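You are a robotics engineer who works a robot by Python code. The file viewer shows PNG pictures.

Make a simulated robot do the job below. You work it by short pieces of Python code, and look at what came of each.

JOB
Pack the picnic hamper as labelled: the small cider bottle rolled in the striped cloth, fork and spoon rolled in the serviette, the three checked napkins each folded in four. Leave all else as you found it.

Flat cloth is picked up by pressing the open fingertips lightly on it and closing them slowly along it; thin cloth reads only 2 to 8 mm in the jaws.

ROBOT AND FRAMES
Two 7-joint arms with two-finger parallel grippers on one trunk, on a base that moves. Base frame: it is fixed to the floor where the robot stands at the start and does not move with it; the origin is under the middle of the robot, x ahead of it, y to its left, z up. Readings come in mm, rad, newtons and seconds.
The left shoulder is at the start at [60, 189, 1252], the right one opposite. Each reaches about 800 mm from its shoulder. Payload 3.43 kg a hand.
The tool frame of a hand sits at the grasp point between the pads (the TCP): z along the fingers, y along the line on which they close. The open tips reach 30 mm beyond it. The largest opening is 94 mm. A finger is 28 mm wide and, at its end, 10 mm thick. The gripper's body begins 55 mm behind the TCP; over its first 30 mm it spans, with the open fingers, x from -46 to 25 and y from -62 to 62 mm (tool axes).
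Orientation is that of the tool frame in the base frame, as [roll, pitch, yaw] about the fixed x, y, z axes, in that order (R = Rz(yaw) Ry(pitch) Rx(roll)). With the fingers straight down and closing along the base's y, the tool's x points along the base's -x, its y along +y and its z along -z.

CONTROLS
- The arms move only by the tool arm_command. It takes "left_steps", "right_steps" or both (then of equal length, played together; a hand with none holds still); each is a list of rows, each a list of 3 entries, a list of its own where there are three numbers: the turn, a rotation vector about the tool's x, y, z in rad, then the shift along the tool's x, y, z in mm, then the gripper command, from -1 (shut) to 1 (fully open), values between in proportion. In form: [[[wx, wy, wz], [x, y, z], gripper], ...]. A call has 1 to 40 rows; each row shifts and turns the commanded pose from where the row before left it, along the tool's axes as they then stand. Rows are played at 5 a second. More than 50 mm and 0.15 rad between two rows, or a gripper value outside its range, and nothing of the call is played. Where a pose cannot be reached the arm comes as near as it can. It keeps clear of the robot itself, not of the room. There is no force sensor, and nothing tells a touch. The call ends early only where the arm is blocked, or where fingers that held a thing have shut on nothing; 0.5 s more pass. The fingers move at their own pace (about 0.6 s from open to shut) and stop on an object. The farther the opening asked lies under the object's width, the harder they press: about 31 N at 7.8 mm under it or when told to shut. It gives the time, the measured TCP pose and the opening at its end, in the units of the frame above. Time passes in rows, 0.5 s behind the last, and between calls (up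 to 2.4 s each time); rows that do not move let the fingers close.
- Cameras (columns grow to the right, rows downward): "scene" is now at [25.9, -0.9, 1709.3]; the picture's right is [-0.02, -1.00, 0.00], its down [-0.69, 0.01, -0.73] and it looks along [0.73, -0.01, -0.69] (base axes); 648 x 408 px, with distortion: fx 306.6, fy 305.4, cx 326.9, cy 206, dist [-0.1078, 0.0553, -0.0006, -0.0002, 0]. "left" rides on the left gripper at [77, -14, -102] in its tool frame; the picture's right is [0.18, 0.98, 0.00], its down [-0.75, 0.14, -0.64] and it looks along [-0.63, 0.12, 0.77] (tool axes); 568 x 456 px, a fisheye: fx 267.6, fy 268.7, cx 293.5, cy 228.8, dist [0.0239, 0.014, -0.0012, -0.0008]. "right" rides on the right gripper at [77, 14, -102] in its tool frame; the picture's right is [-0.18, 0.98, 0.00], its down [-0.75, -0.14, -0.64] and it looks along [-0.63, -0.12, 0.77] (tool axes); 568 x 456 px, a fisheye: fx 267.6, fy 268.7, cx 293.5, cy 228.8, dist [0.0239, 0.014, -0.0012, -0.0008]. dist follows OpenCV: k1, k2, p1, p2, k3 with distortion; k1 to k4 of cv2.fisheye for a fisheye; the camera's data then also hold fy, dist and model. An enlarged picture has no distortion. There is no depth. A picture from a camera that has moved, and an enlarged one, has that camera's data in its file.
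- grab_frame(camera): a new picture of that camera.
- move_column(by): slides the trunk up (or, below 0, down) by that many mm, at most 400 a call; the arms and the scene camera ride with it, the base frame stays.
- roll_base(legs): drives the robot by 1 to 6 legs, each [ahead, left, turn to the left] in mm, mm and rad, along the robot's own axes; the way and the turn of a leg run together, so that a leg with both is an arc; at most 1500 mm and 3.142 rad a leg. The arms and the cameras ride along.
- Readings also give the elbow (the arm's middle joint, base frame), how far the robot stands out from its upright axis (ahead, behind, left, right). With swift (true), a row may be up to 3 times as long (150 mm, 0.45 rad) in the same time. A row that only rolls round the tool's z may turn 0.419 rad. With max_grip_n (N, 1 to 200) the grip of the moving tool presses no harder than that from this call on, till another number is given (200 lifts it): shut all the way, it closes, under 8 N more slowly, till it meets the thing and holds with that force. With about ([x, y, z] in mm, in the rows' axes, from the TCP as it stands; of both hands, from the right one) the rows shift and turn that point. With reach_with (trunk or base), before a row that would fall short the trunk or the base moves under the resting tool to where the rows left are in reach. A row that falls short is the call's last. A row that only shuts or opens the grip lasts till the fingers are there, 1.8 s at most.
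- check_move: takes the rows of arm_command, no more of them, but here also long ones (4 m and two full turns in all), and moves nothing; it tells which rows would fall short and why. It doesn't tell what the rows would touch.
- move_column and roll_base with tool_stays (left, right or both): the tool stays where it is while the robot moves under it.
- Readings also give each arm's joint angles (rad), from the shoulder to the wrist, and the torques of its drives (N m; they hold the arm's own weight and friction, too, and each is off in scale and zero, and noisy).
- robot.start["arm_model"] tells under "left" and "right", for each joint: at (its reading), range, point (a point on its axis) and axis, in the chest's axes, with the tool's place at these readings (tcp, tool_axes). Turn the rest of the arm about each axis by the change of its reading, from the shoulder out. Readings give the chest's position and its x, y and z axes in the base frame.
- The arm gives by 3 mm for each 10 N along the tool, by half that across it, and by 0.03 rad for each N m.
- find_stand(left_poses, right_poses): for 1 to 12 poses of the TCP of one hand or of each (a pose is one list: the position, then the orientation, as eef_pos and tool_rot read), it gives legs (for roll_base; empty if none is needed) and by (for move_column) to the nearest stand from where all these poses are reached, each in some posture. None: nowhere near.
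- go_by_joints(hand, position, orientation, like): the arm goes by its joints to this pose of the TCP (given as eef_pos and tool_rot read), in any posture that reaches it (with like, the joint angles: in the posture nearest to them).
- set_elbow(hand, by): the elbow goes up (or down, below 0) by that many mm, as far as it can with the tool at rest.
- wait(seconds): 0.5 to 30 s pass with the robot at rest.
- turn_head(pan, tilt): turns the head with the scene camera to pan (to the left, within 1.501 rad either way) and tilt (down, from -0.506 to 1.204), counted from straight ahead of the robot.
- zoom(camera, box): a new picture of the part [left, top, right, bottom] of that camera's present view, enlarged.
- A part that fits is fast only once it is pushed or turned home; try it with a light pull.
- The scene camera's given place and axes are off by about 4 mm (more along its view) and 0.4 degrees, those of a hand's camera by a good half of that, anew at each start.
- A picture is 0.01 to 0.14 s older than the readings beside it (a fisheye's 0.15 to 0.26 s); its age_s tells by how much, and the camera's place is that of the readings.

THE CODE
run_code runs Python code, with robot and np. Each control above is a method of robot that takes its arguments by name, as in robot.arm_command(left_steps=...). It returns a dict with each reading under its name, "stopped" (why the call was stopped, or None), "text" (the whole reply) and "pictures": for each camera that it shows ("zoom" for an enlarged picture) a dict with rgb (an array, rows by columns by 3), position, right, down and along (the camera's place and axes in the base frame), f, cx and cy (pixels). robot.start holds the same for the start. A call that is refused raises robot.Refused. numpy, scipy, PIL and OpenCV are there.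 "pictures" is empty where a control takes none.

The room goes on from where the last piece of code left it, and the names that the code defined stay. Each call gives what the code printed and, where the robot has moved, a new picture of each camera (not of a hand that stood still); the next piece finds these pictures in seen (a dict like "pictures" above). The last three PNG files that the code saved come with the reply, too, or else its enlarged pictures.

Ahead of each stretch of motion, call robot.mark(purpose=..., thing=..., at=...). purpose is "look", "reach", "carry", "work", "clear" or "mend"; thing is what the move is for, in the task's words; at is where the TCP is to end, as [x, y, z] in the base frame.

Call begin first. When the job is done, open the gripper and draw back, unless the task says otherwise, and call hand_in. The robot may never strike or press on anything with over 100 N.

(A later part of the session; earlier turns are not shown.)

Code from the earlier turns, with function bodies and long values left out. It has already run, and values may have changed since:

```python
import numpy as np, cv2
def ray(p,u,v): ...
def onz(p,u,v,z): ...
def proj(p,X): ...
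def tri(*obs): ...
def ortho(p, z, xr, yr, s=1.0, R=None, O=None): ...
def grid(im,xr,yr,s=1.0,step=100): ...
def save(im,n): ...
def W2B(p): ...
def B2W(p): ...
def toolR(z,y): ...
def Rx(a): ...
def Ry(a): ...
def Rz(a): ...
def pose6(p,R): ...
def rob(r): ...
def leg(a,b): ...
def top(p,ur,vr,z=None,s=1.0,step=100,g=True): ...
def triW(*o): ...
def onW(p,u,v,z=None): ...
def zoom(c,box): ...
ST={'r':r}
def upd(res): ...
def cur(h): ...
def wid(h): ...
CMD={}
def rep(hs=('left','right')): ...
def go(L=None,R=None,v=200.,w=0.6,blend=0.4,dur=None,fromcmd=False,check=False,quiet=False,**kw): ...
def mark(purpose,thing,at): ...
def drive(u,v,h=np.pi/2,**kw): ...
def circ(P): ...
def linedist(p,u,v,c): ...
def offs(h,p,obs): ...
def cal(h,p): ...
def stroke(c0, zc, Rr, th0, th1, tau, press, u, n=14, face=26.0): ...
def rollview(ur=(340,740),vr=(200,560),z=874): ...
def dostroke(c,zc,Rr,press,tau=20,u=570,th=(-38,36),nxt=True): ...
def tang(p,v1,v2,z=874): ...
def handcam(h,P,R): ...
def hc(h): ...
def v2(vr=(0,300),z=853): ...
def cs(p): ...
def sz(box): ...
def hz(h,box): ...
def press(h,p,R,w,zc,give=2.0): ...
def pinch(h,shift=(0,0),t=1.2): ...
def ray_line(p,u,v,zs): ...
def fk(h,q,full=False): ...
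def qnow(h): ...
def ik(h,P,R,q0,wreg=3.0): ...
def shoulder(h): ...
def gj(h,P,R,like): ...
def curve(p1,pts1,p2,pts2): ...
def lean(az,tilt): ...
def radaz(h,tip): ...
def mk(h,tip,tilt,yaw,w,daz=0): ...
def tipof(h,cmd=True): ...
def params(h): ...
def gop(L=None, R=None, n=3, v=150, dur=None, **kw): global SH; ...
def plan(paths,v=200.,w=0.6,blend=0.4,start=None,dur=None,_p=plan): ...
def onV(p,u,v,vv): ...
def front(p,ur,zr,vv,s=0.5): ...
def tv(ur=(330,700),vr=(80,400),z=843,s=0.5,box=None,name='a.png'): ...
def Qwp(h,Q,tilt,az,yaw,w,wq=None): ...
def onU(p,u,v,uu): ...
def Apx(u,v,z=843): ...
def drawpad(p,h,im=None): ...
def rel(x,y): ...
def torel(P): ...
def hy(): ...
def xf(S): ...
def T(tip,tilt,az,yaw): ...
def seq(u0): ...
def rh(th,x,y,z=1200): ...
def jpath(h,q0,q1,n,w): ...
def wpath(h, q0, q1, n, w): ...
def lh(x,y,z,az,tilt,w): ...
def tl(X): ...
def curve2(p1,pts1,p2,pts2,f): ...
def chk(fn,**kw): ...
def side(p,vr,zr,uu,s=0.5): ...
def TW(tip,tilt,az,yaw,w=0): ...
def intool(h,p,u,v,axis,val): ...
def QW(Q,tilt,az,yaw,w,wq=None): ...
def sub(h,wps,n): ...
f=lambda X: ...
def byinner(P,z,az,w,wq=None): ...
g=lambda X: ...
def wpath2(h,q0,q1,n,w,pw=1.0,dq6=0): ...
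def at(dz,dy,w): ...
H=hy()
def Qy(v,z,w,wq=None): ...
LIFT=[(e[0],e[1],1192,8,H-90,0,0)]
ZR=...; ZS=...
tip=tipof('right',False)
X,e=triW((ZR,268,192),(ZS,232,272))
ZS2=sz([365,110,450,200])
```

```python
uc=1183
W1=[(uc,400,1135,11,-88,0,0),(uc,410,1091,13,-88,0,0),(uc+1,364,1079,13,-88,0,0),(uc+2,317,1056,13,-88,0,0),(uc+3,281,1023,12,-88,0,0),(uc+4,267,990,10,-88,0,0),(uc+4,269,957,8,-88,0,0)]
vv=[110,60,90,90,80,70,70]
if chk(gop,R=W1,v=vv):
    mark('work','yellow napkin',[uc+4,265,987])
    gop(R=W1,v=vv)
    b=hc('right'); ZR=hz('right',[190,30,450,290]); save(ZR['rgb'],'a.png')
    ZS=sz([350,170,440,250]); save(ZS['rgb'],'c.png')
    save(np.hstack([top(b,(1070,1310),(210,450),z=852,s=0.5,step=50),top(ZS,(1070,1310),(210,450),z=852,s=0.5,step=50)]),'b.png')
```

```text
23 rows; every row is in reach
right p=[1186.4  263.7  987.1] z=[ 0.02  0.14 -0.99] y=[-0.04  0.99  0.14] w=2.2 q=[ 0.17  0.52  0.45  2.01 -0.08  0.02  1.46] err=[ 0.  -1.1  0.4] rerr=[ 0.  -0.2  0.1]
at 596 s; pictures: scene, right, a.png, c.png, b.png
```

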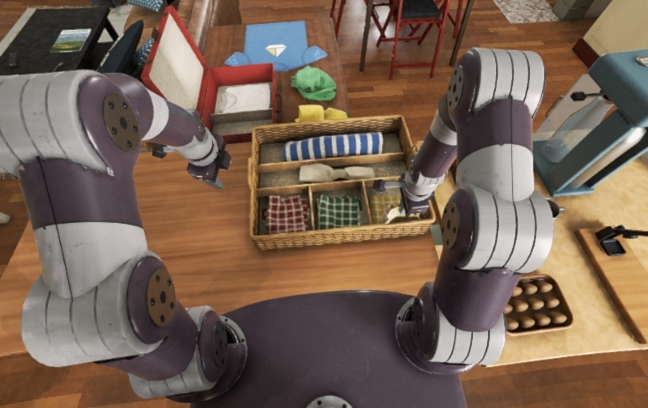

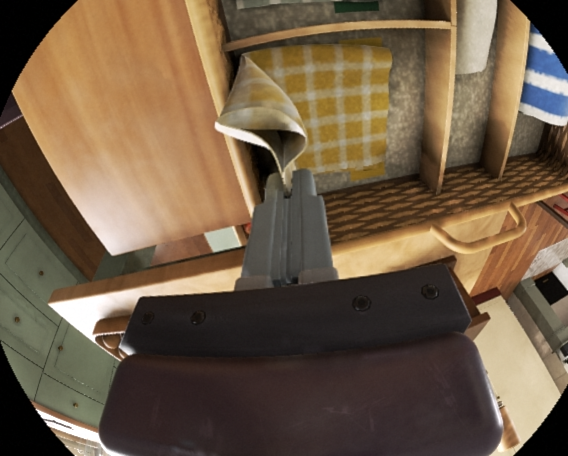

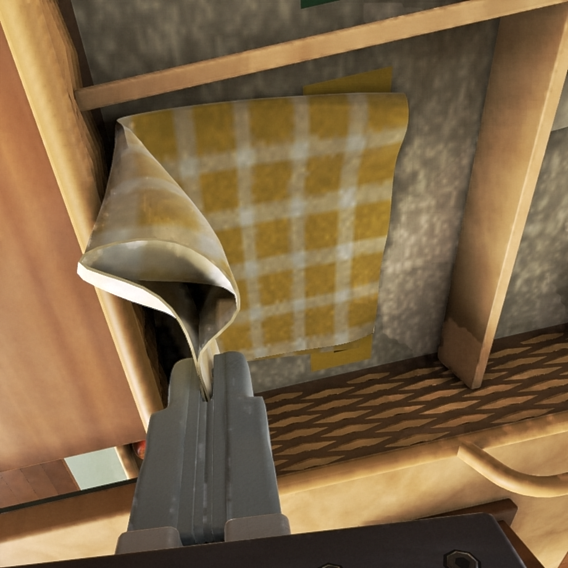

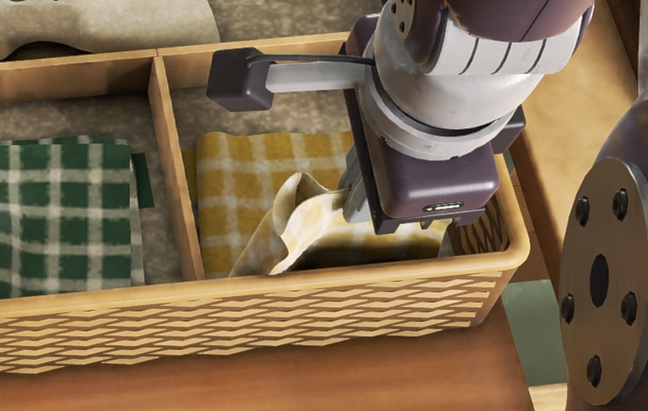

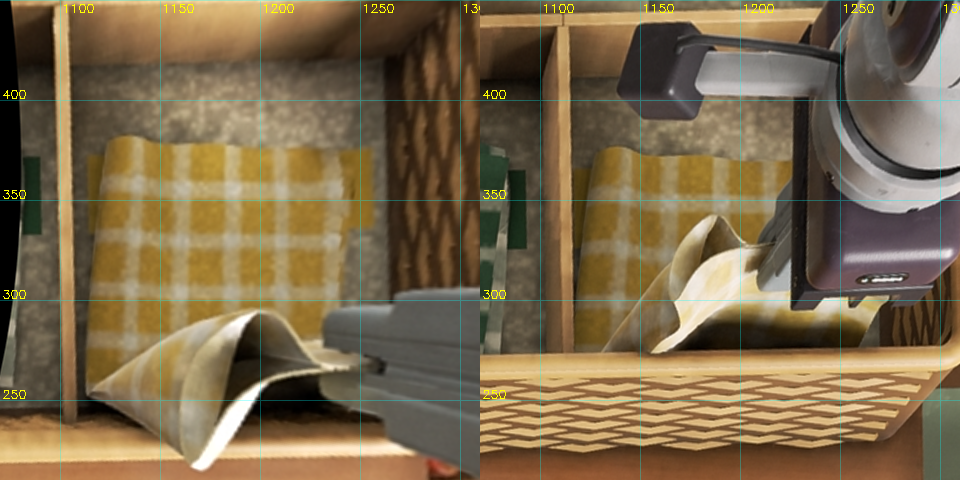

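```python
W1=[(1187,294,949,7,-90,0,0),(1189,329,920,6,-92,0,0),(1190,352,887,5,-93,0,0),(1191,359,869,5,-93,0,0)]
if chk(gop,R=W1,v=[70,70,60,40]):
    mark('work','yellow napkin',[1191,356,899])
    gop(R=W1,v=[70,70,60,40])
    b=hc('right'); ZR=hz('right',[100,10,380,290]); save(ZR['rgb'],'a.png')
    ZS=sz([350,170,440,250]); save(ZS['rgb'],'c.png')
    save(np.hstack([top(b,(1070,1310),(210,450),z=858,s=0.5,step=50),top(ZS,(1070,1310),(210,450),z=858,s=0.5,step=50)]),'b.png')
```

```text
13 rows; every row is in reach
right p=[1190.3  355.4  898.7] z=[ 0.01  0.09 -1.  ] y=[0.05 0.99 0.09] w=2.2 q=[0.15 0.97 0.34 1.52 0.   0.22 1.48] err=[-0.3 -1.  -0.2] rerr=[ 0.2 -0.   0.2]
at 599 s; pictures: scene, right, a.png, c.png, b.png
```

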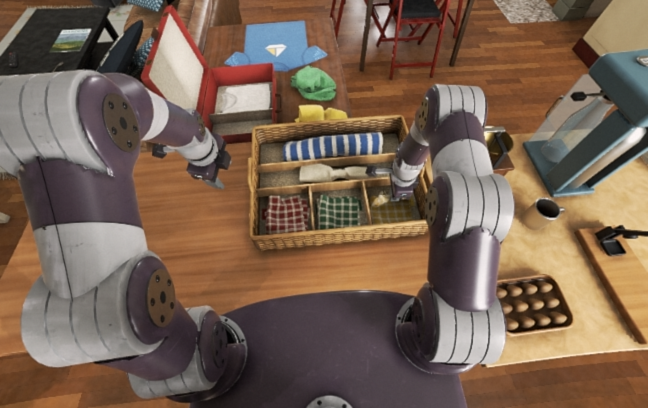

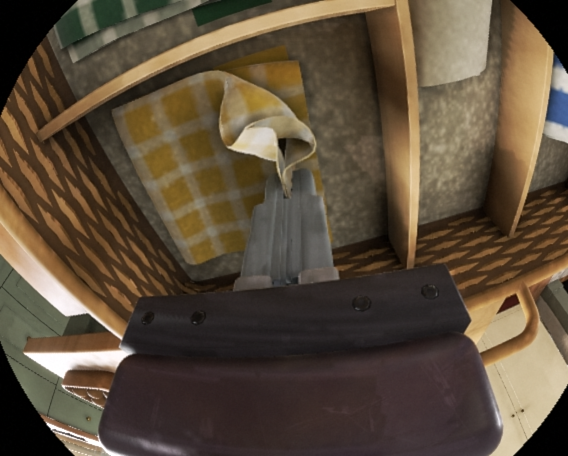

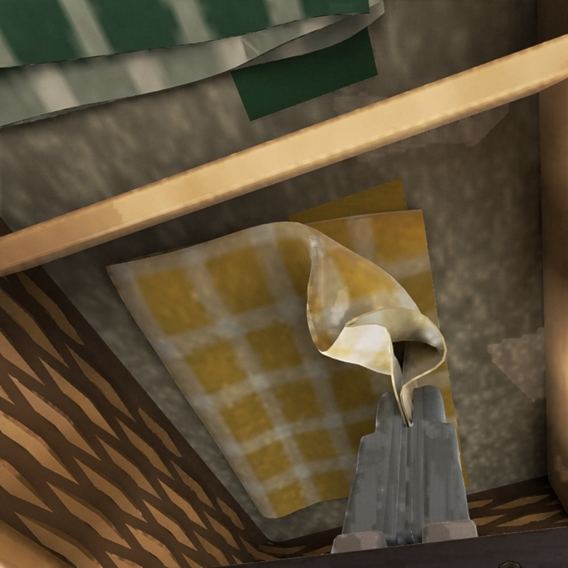

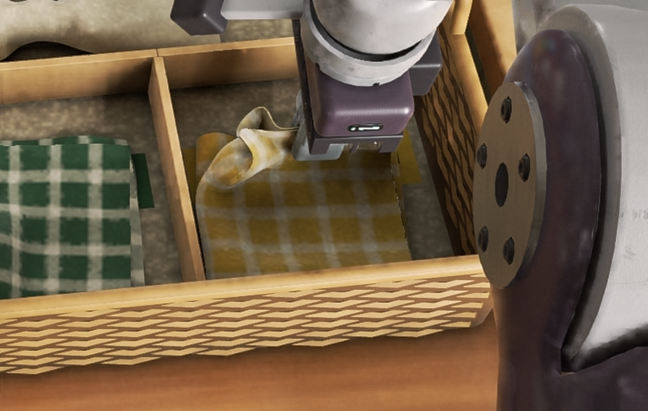

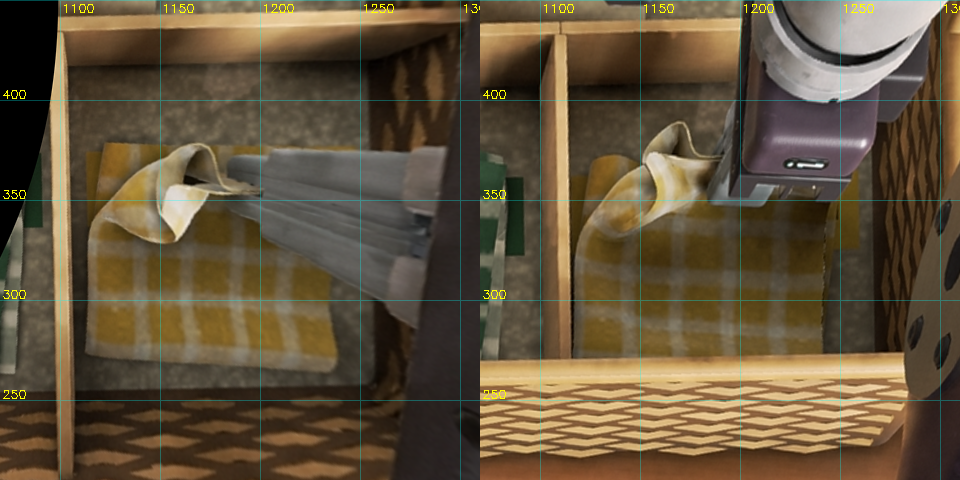

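```python
W1=[(1191,355,863,-13,-93,0,0),(1191,361,863,-14,-93,16,0),(1191,376,864,-13,-93,18,0),(1191,384,887,-8,-93,22,0),(1188,378,960,4,-92,30,0)]
d=[0.8,0.6,0.6,0.4,0.6]
if chk(gop,R=W1,dur=d,n=2):
    mark('clear','yellow napkin',[1188,376,990])
    gop(R=W1,dur=d,n=2,blend=0.2)
    b=hc('right'); ZR=hz('right',[130,30,400,280]); save(ZR['rgb'],'a.png')
    ZS=sz([350,170,440,250]); save(ZS['rgb'],'c.png')
    save(np.hstack([top(b,(1070,1310),(210,450),z=858,s=0.5,step=50),top(ZS,(1070,1310),(210,450),z=858,s=0.5,step=50)]),'b.png')
```

```text
17 rows; every row is in reach
right p=[1187.9  375.4  990.7] z=[ 0.01  0.07 -1.  ] y=[0.04 1.   0.07] w=28.6 q=[0.14 0.79 0.26 1.56 0.   0.46 1.48] err=[ 0.1 -0.6  0.8] rerr=[-0.2  0.1 -0.1]
at 603 s; pictures: scene, right, a.png, c.png, b.png
```

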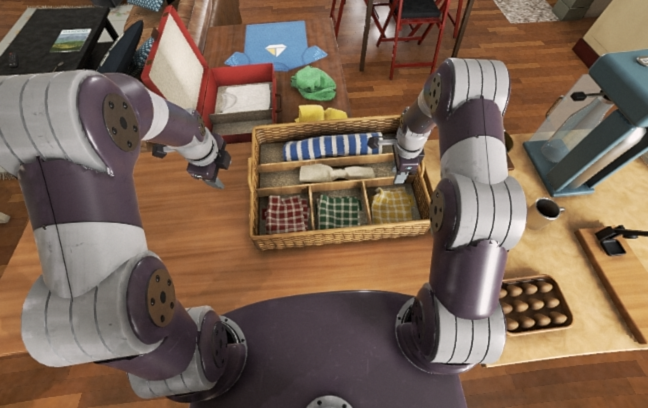

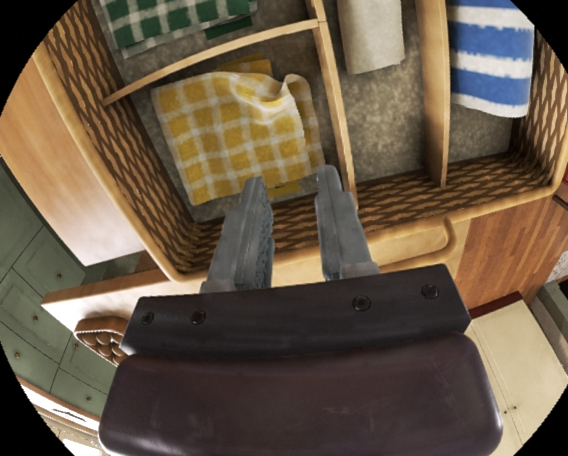

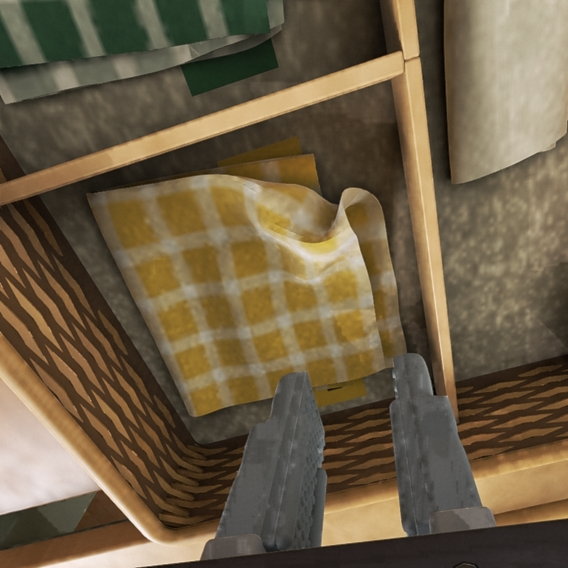

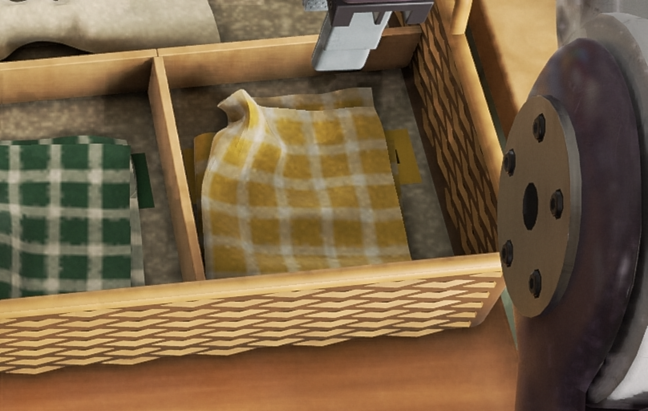

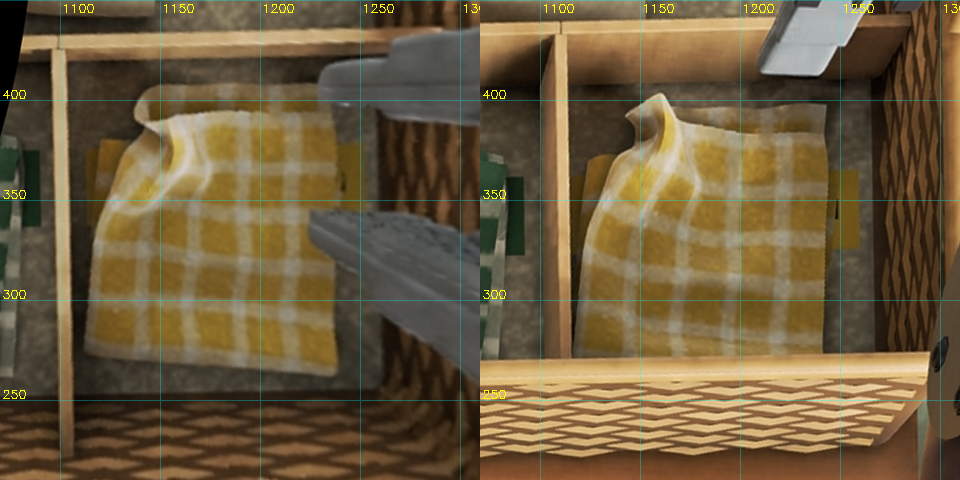

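```python
ZRb=hz('right',[215,55,335,155]); save(ZRb['rgb'],'a.png')
ZSb=sz([368,178,412,214]); save(ZSb['rgb'],'b.png')
ZA=sz([245,110,445,255]); save(ZA['rgb'],'c.png')
curve2(ZS,[(241,90-8),(220,104-8),(255,108-8),(290,108-8)],ZR,[(335,235),(340,205),(348,188),(372,192),(385,215),(395,290)],f)
curve2(ZS,[(241,90-8),(255,108-8),(290,108-8)],ZR,[(340,205),(352,235),(365,270),(375,330)],f);
```

```text
(241, 82) [228. 539. 858.] [1161.  409.  858.] [0.3, 0.3]
(220, 96) [216. 538. 845.] [1149.  407.  845.] [0.0, 0.0]
(255, 100) [241. 541. 832.] [1174.  411.  832.] [0.2, 0.2]
(290, 100) [265. 540. 829.] [1198.  410.  829.] [0.1, 0.1]
(241, 82) [220. 521. 886.] [1153.  391.  886.] [0.0, 0.0]
(255, 100) [233. 522. 861.] [1166.  392.  861.] [0.0, 0.0]
(290, 100) [257. 523. 857.] [1190.  393.  857.] [0.1, 0.1]
at 603 s; pictures: a.png, b.png, c.png
```

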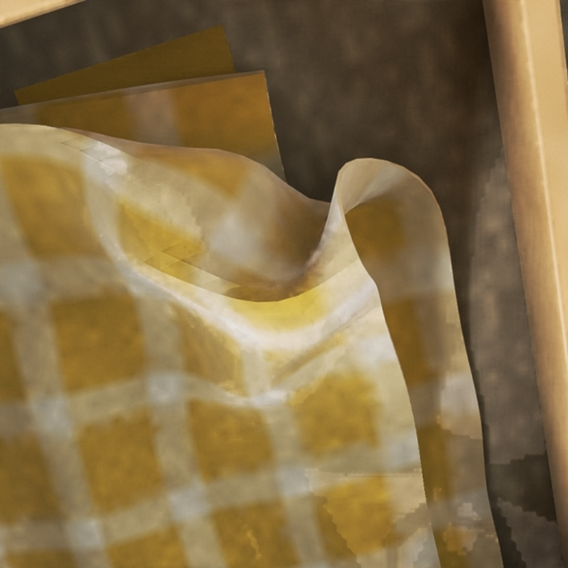

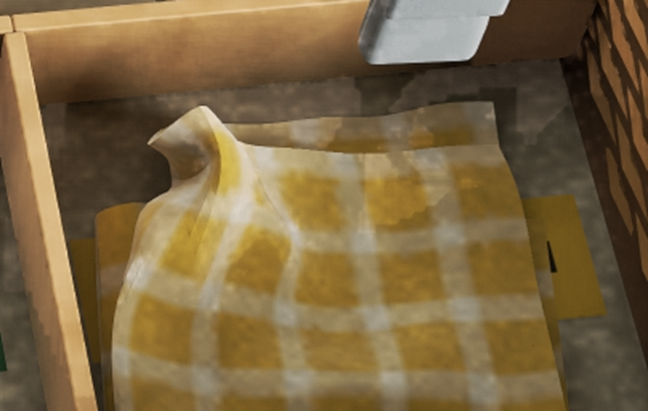

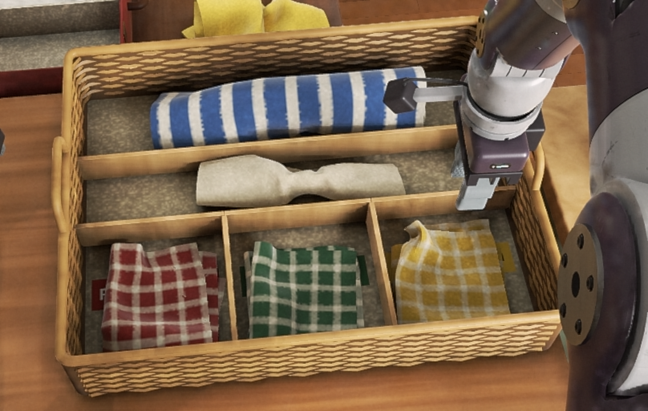

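```python
W1=[(1160,374,900,4,-92,0,0),(1157,374,883,4,-92,0,0),(1146,373,867,4,-92,0,0),(1133,371,857,4,-92,0,0),(1129,370,857,4,-92,0,0),(1131,370,885,4,-92,0,0),(1160,368,965,4,-92,0,0)]
vv=[110,50,40,35,25,60,120]
if chk(gop,R=W1,v=vv,n=1):
    mark('work','yellow napkin',[1129,368,887])
    gop(R=W1,v=vv,n=1,blend=0.2)
    b=hc('right'); ZR=hz('right',[150,50,400,280]); save(ZR['rgb'],'a.png')
    ZS=sz([355,172,430,235]); save(ZS['rgb'],'c.png')
    save(np.hstack([top(b,(1070,1310),(210,450),z=858,s=0.5,step=50),top(ZS,(1070,1310),(210,450),z=858,s=0.5,step=50)]),'b.png')
```

```text
19 rows; every row is in reach
right p=[1160.4  364.8  995.5] z=[-0.    0.07 -1.  ] y=[0.04 1.   0.07] w=0.0 q=[0.08 0.73 0.3  1.61 0.01 0.43 1.53] err=[ 0.6 -1.1  0.6] rerr=[-0.1  0.3 -0.2]
at 607 s; pictures: scene, right, a.png, c.png, b.png
```

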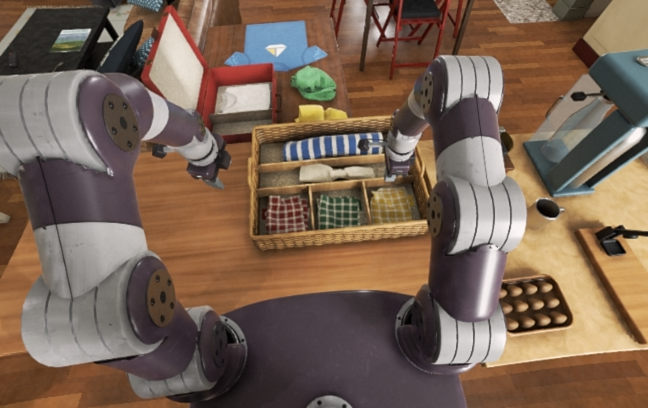

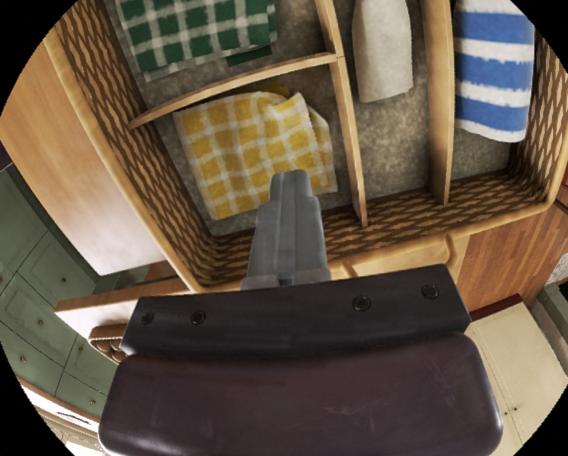

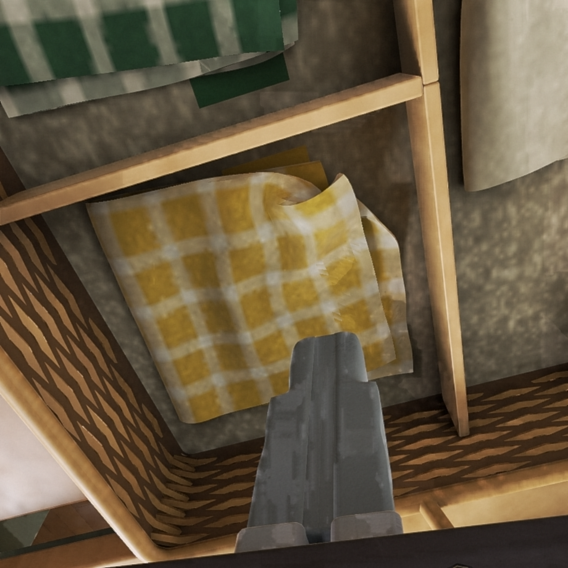

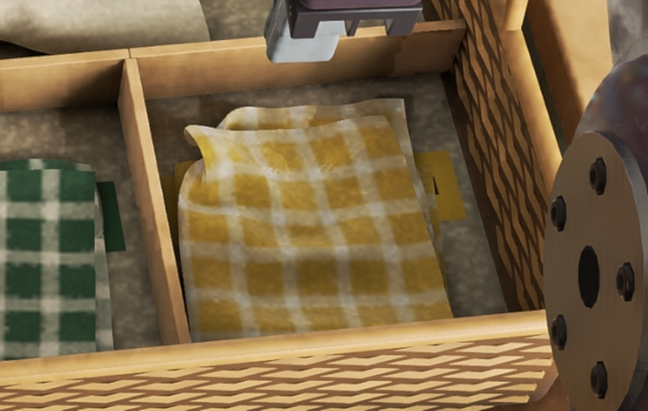

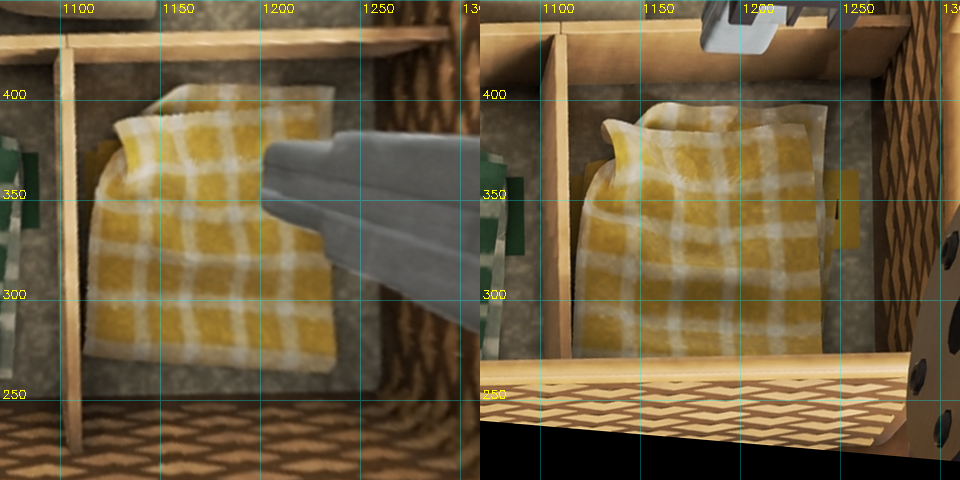

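```python
SH={h:shoulder(h) for h in ('left','right')}
pl=params('left'); 
W1=[(1215,260,1100,10,-90,94,0)]; WL=[(pl[0]-30,pl[1]-50,pl[2]+10,pl[3],pl[4],94,pl[6])]
if chk(gop,L=WL,R=W1,v=150):
    mark('clear','picnic hamper',[1213,255,1130])
    gop(L=WL,R=W1,v=150)
ZA=sz([245,110,445,255]); save(ZA['rgb'],'a.png')
ZB=sz([275,122,395,190]); save(ZB['rgb'],'b.png')
a=hc('left'); b=hc('right'); save(np.hstack([a['rgb'],b['rgb']]),'c.png')
```

```text
9 rows; every row is in reach
left p=[ 697.6  280.3 1122.9] z=[-0.04  0.27 -0.96] y=[0.26 0.93 0.25] w=92.4 q=[ 0.16  0.02  0.58  1.94  0.03  0.33 -2.02] err=[-1.  -0.7 -0.2] rerr=[-0.  -0.1  0. ]
right p=[1213.8  254.4 1130.2] z=[ 0.04  0.17 -0.99] y=[0.   0.99 0.17] w=93.9 q=[0.26 0.13 0.31 2.11 0.   0.42 1.33] err=[ 0.1 -0.6  0.7] rerr=[-0.1  0.2 -0.2]
at 610 s; pictures: scene, right, left, a.png, b.png, c.png
```

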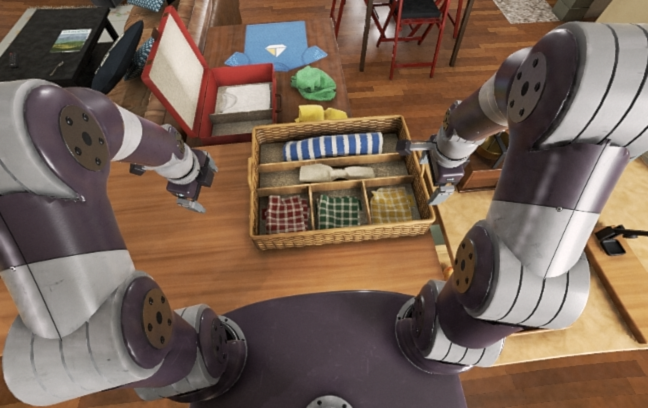

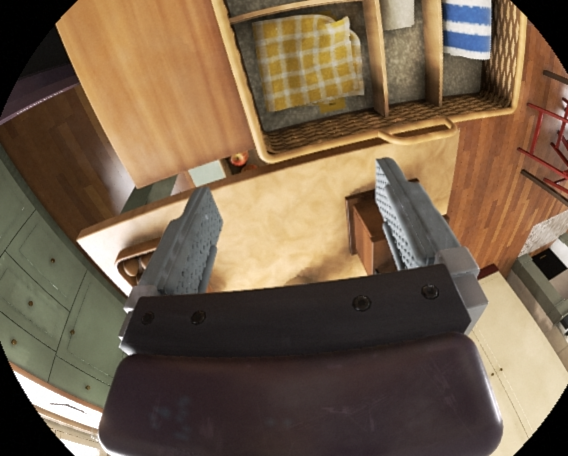

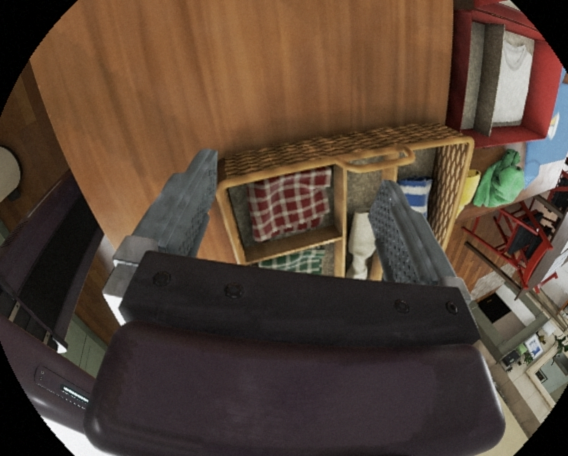

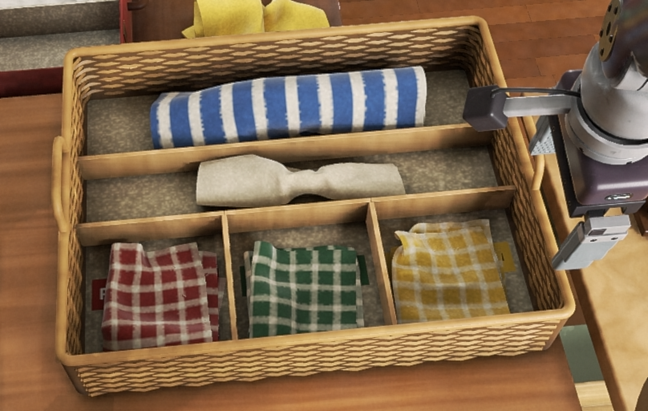

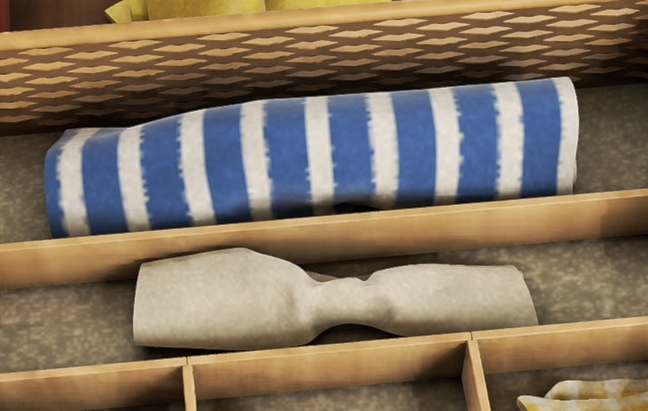

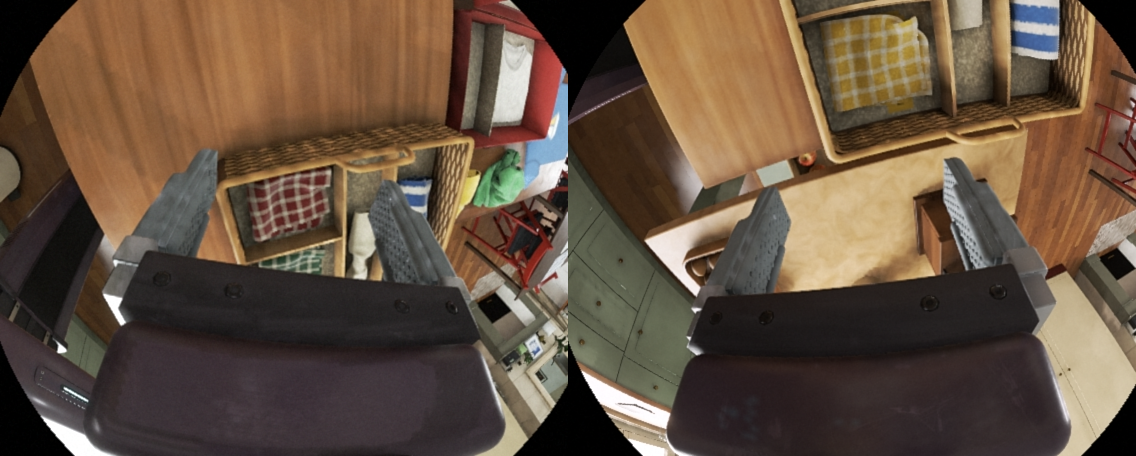

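```python
u,v,h=rob(ST['r']); p=cur('right')[0]
mark('clear','picnic hamper',[p[0],p[1]-200,p[2]])
res=upd(robot.roll_base(legs=[[-200.0,0.0,0.0]])); print(rob(res),res.get('stopped'))
s0=robot.start['pictures']['scene']; s1=robot.grab_frame(camera='scene')['pictures']['scene']
save(np.vstack([s0['rgb'],s1['rgb']]),'a.png')
try: c0,c1=cs(s0),cs(s1)
except Exception as ex: print(ex); c0,c1=s0,s1
save(np.vstack([top(c0,(0,1800),(-100,700),z=932,s=1.6),top(c1,(0,1800),(-100,700),z=932,s=1.6)]),'b.png')
ZA=sz([255,85,420,200]); save(ZA['rgb'],'c.png')
```

```text
[ 947.232 -326.78     1.591] None
at 612 s; pictures: scene, right, left, a.png, b.png, c.png
```

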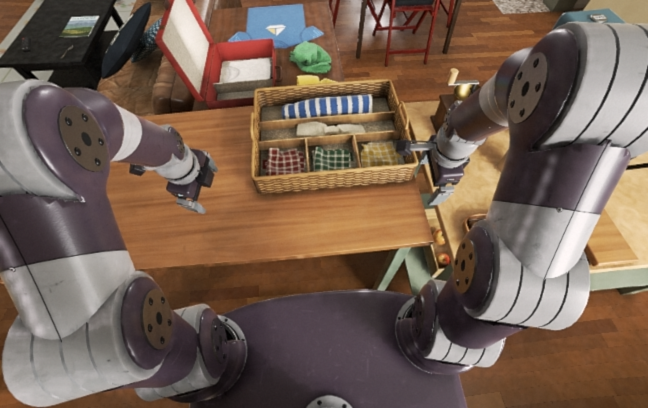

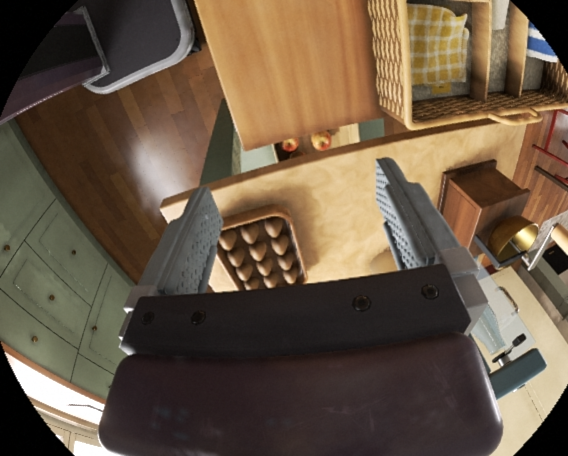

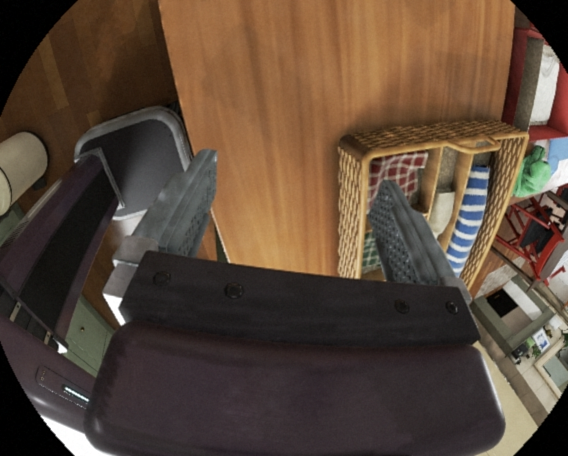

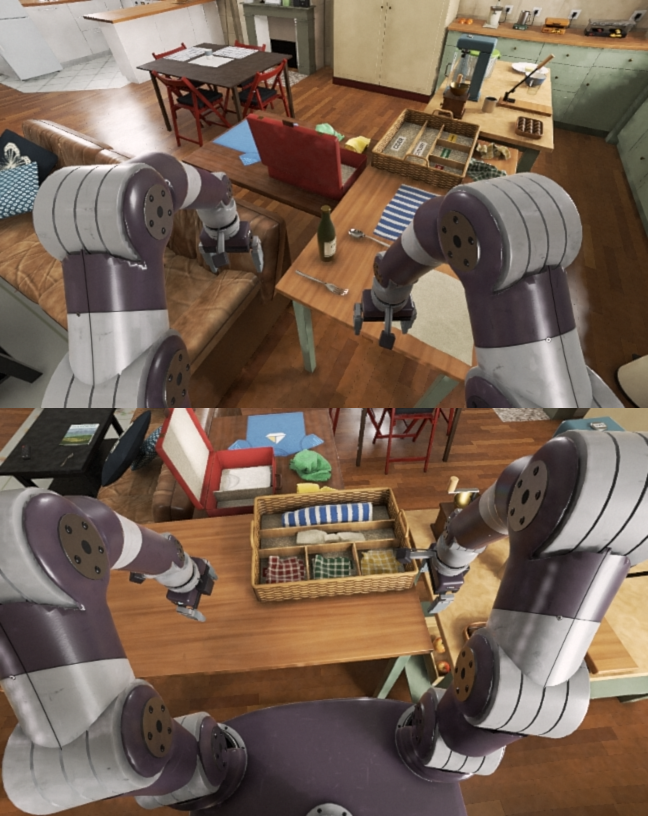

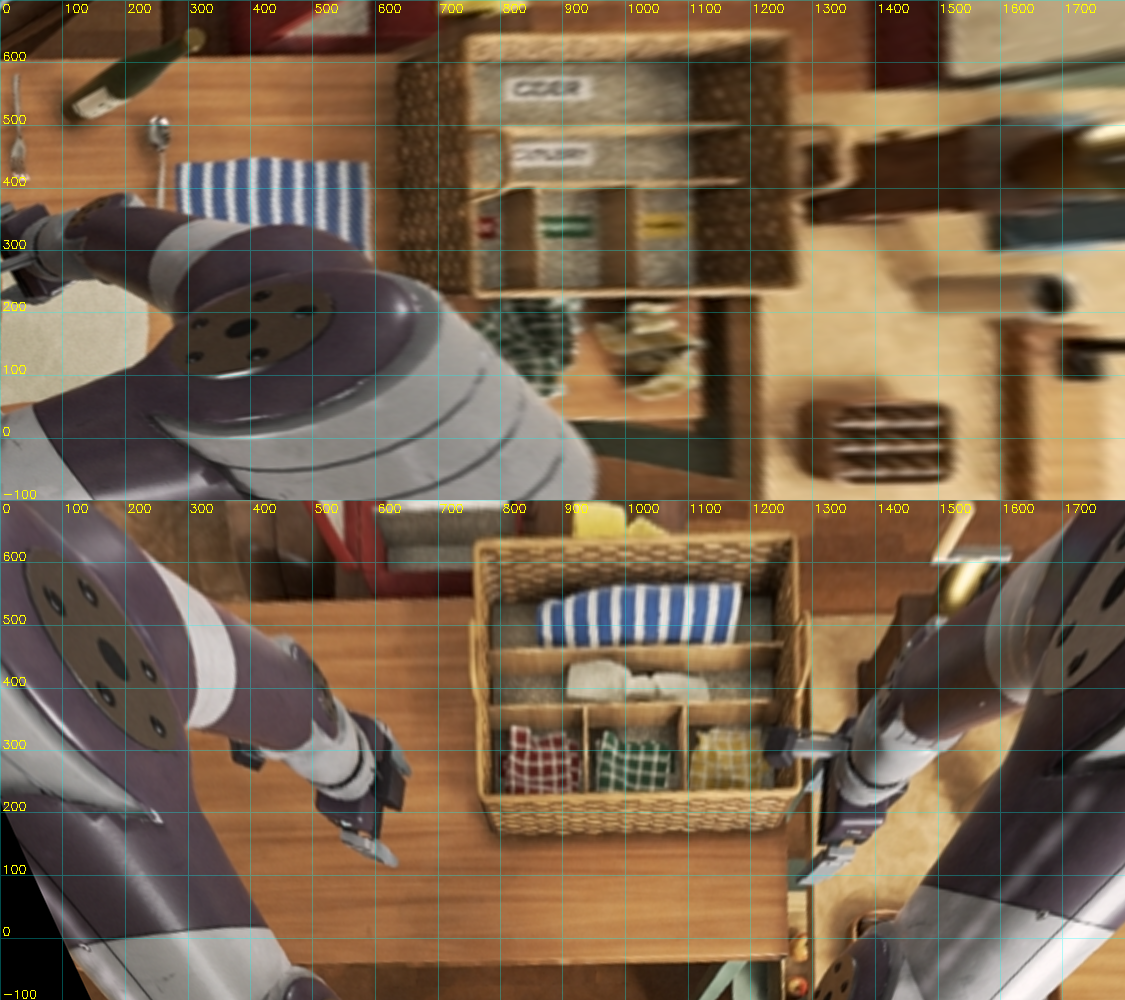

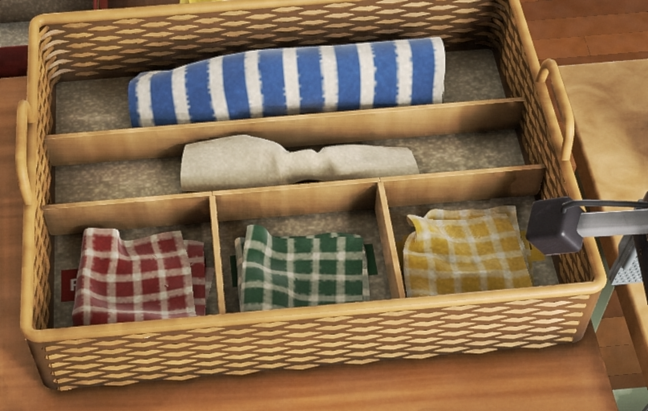

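Request:
hand_in()

```text
Handed in.
```

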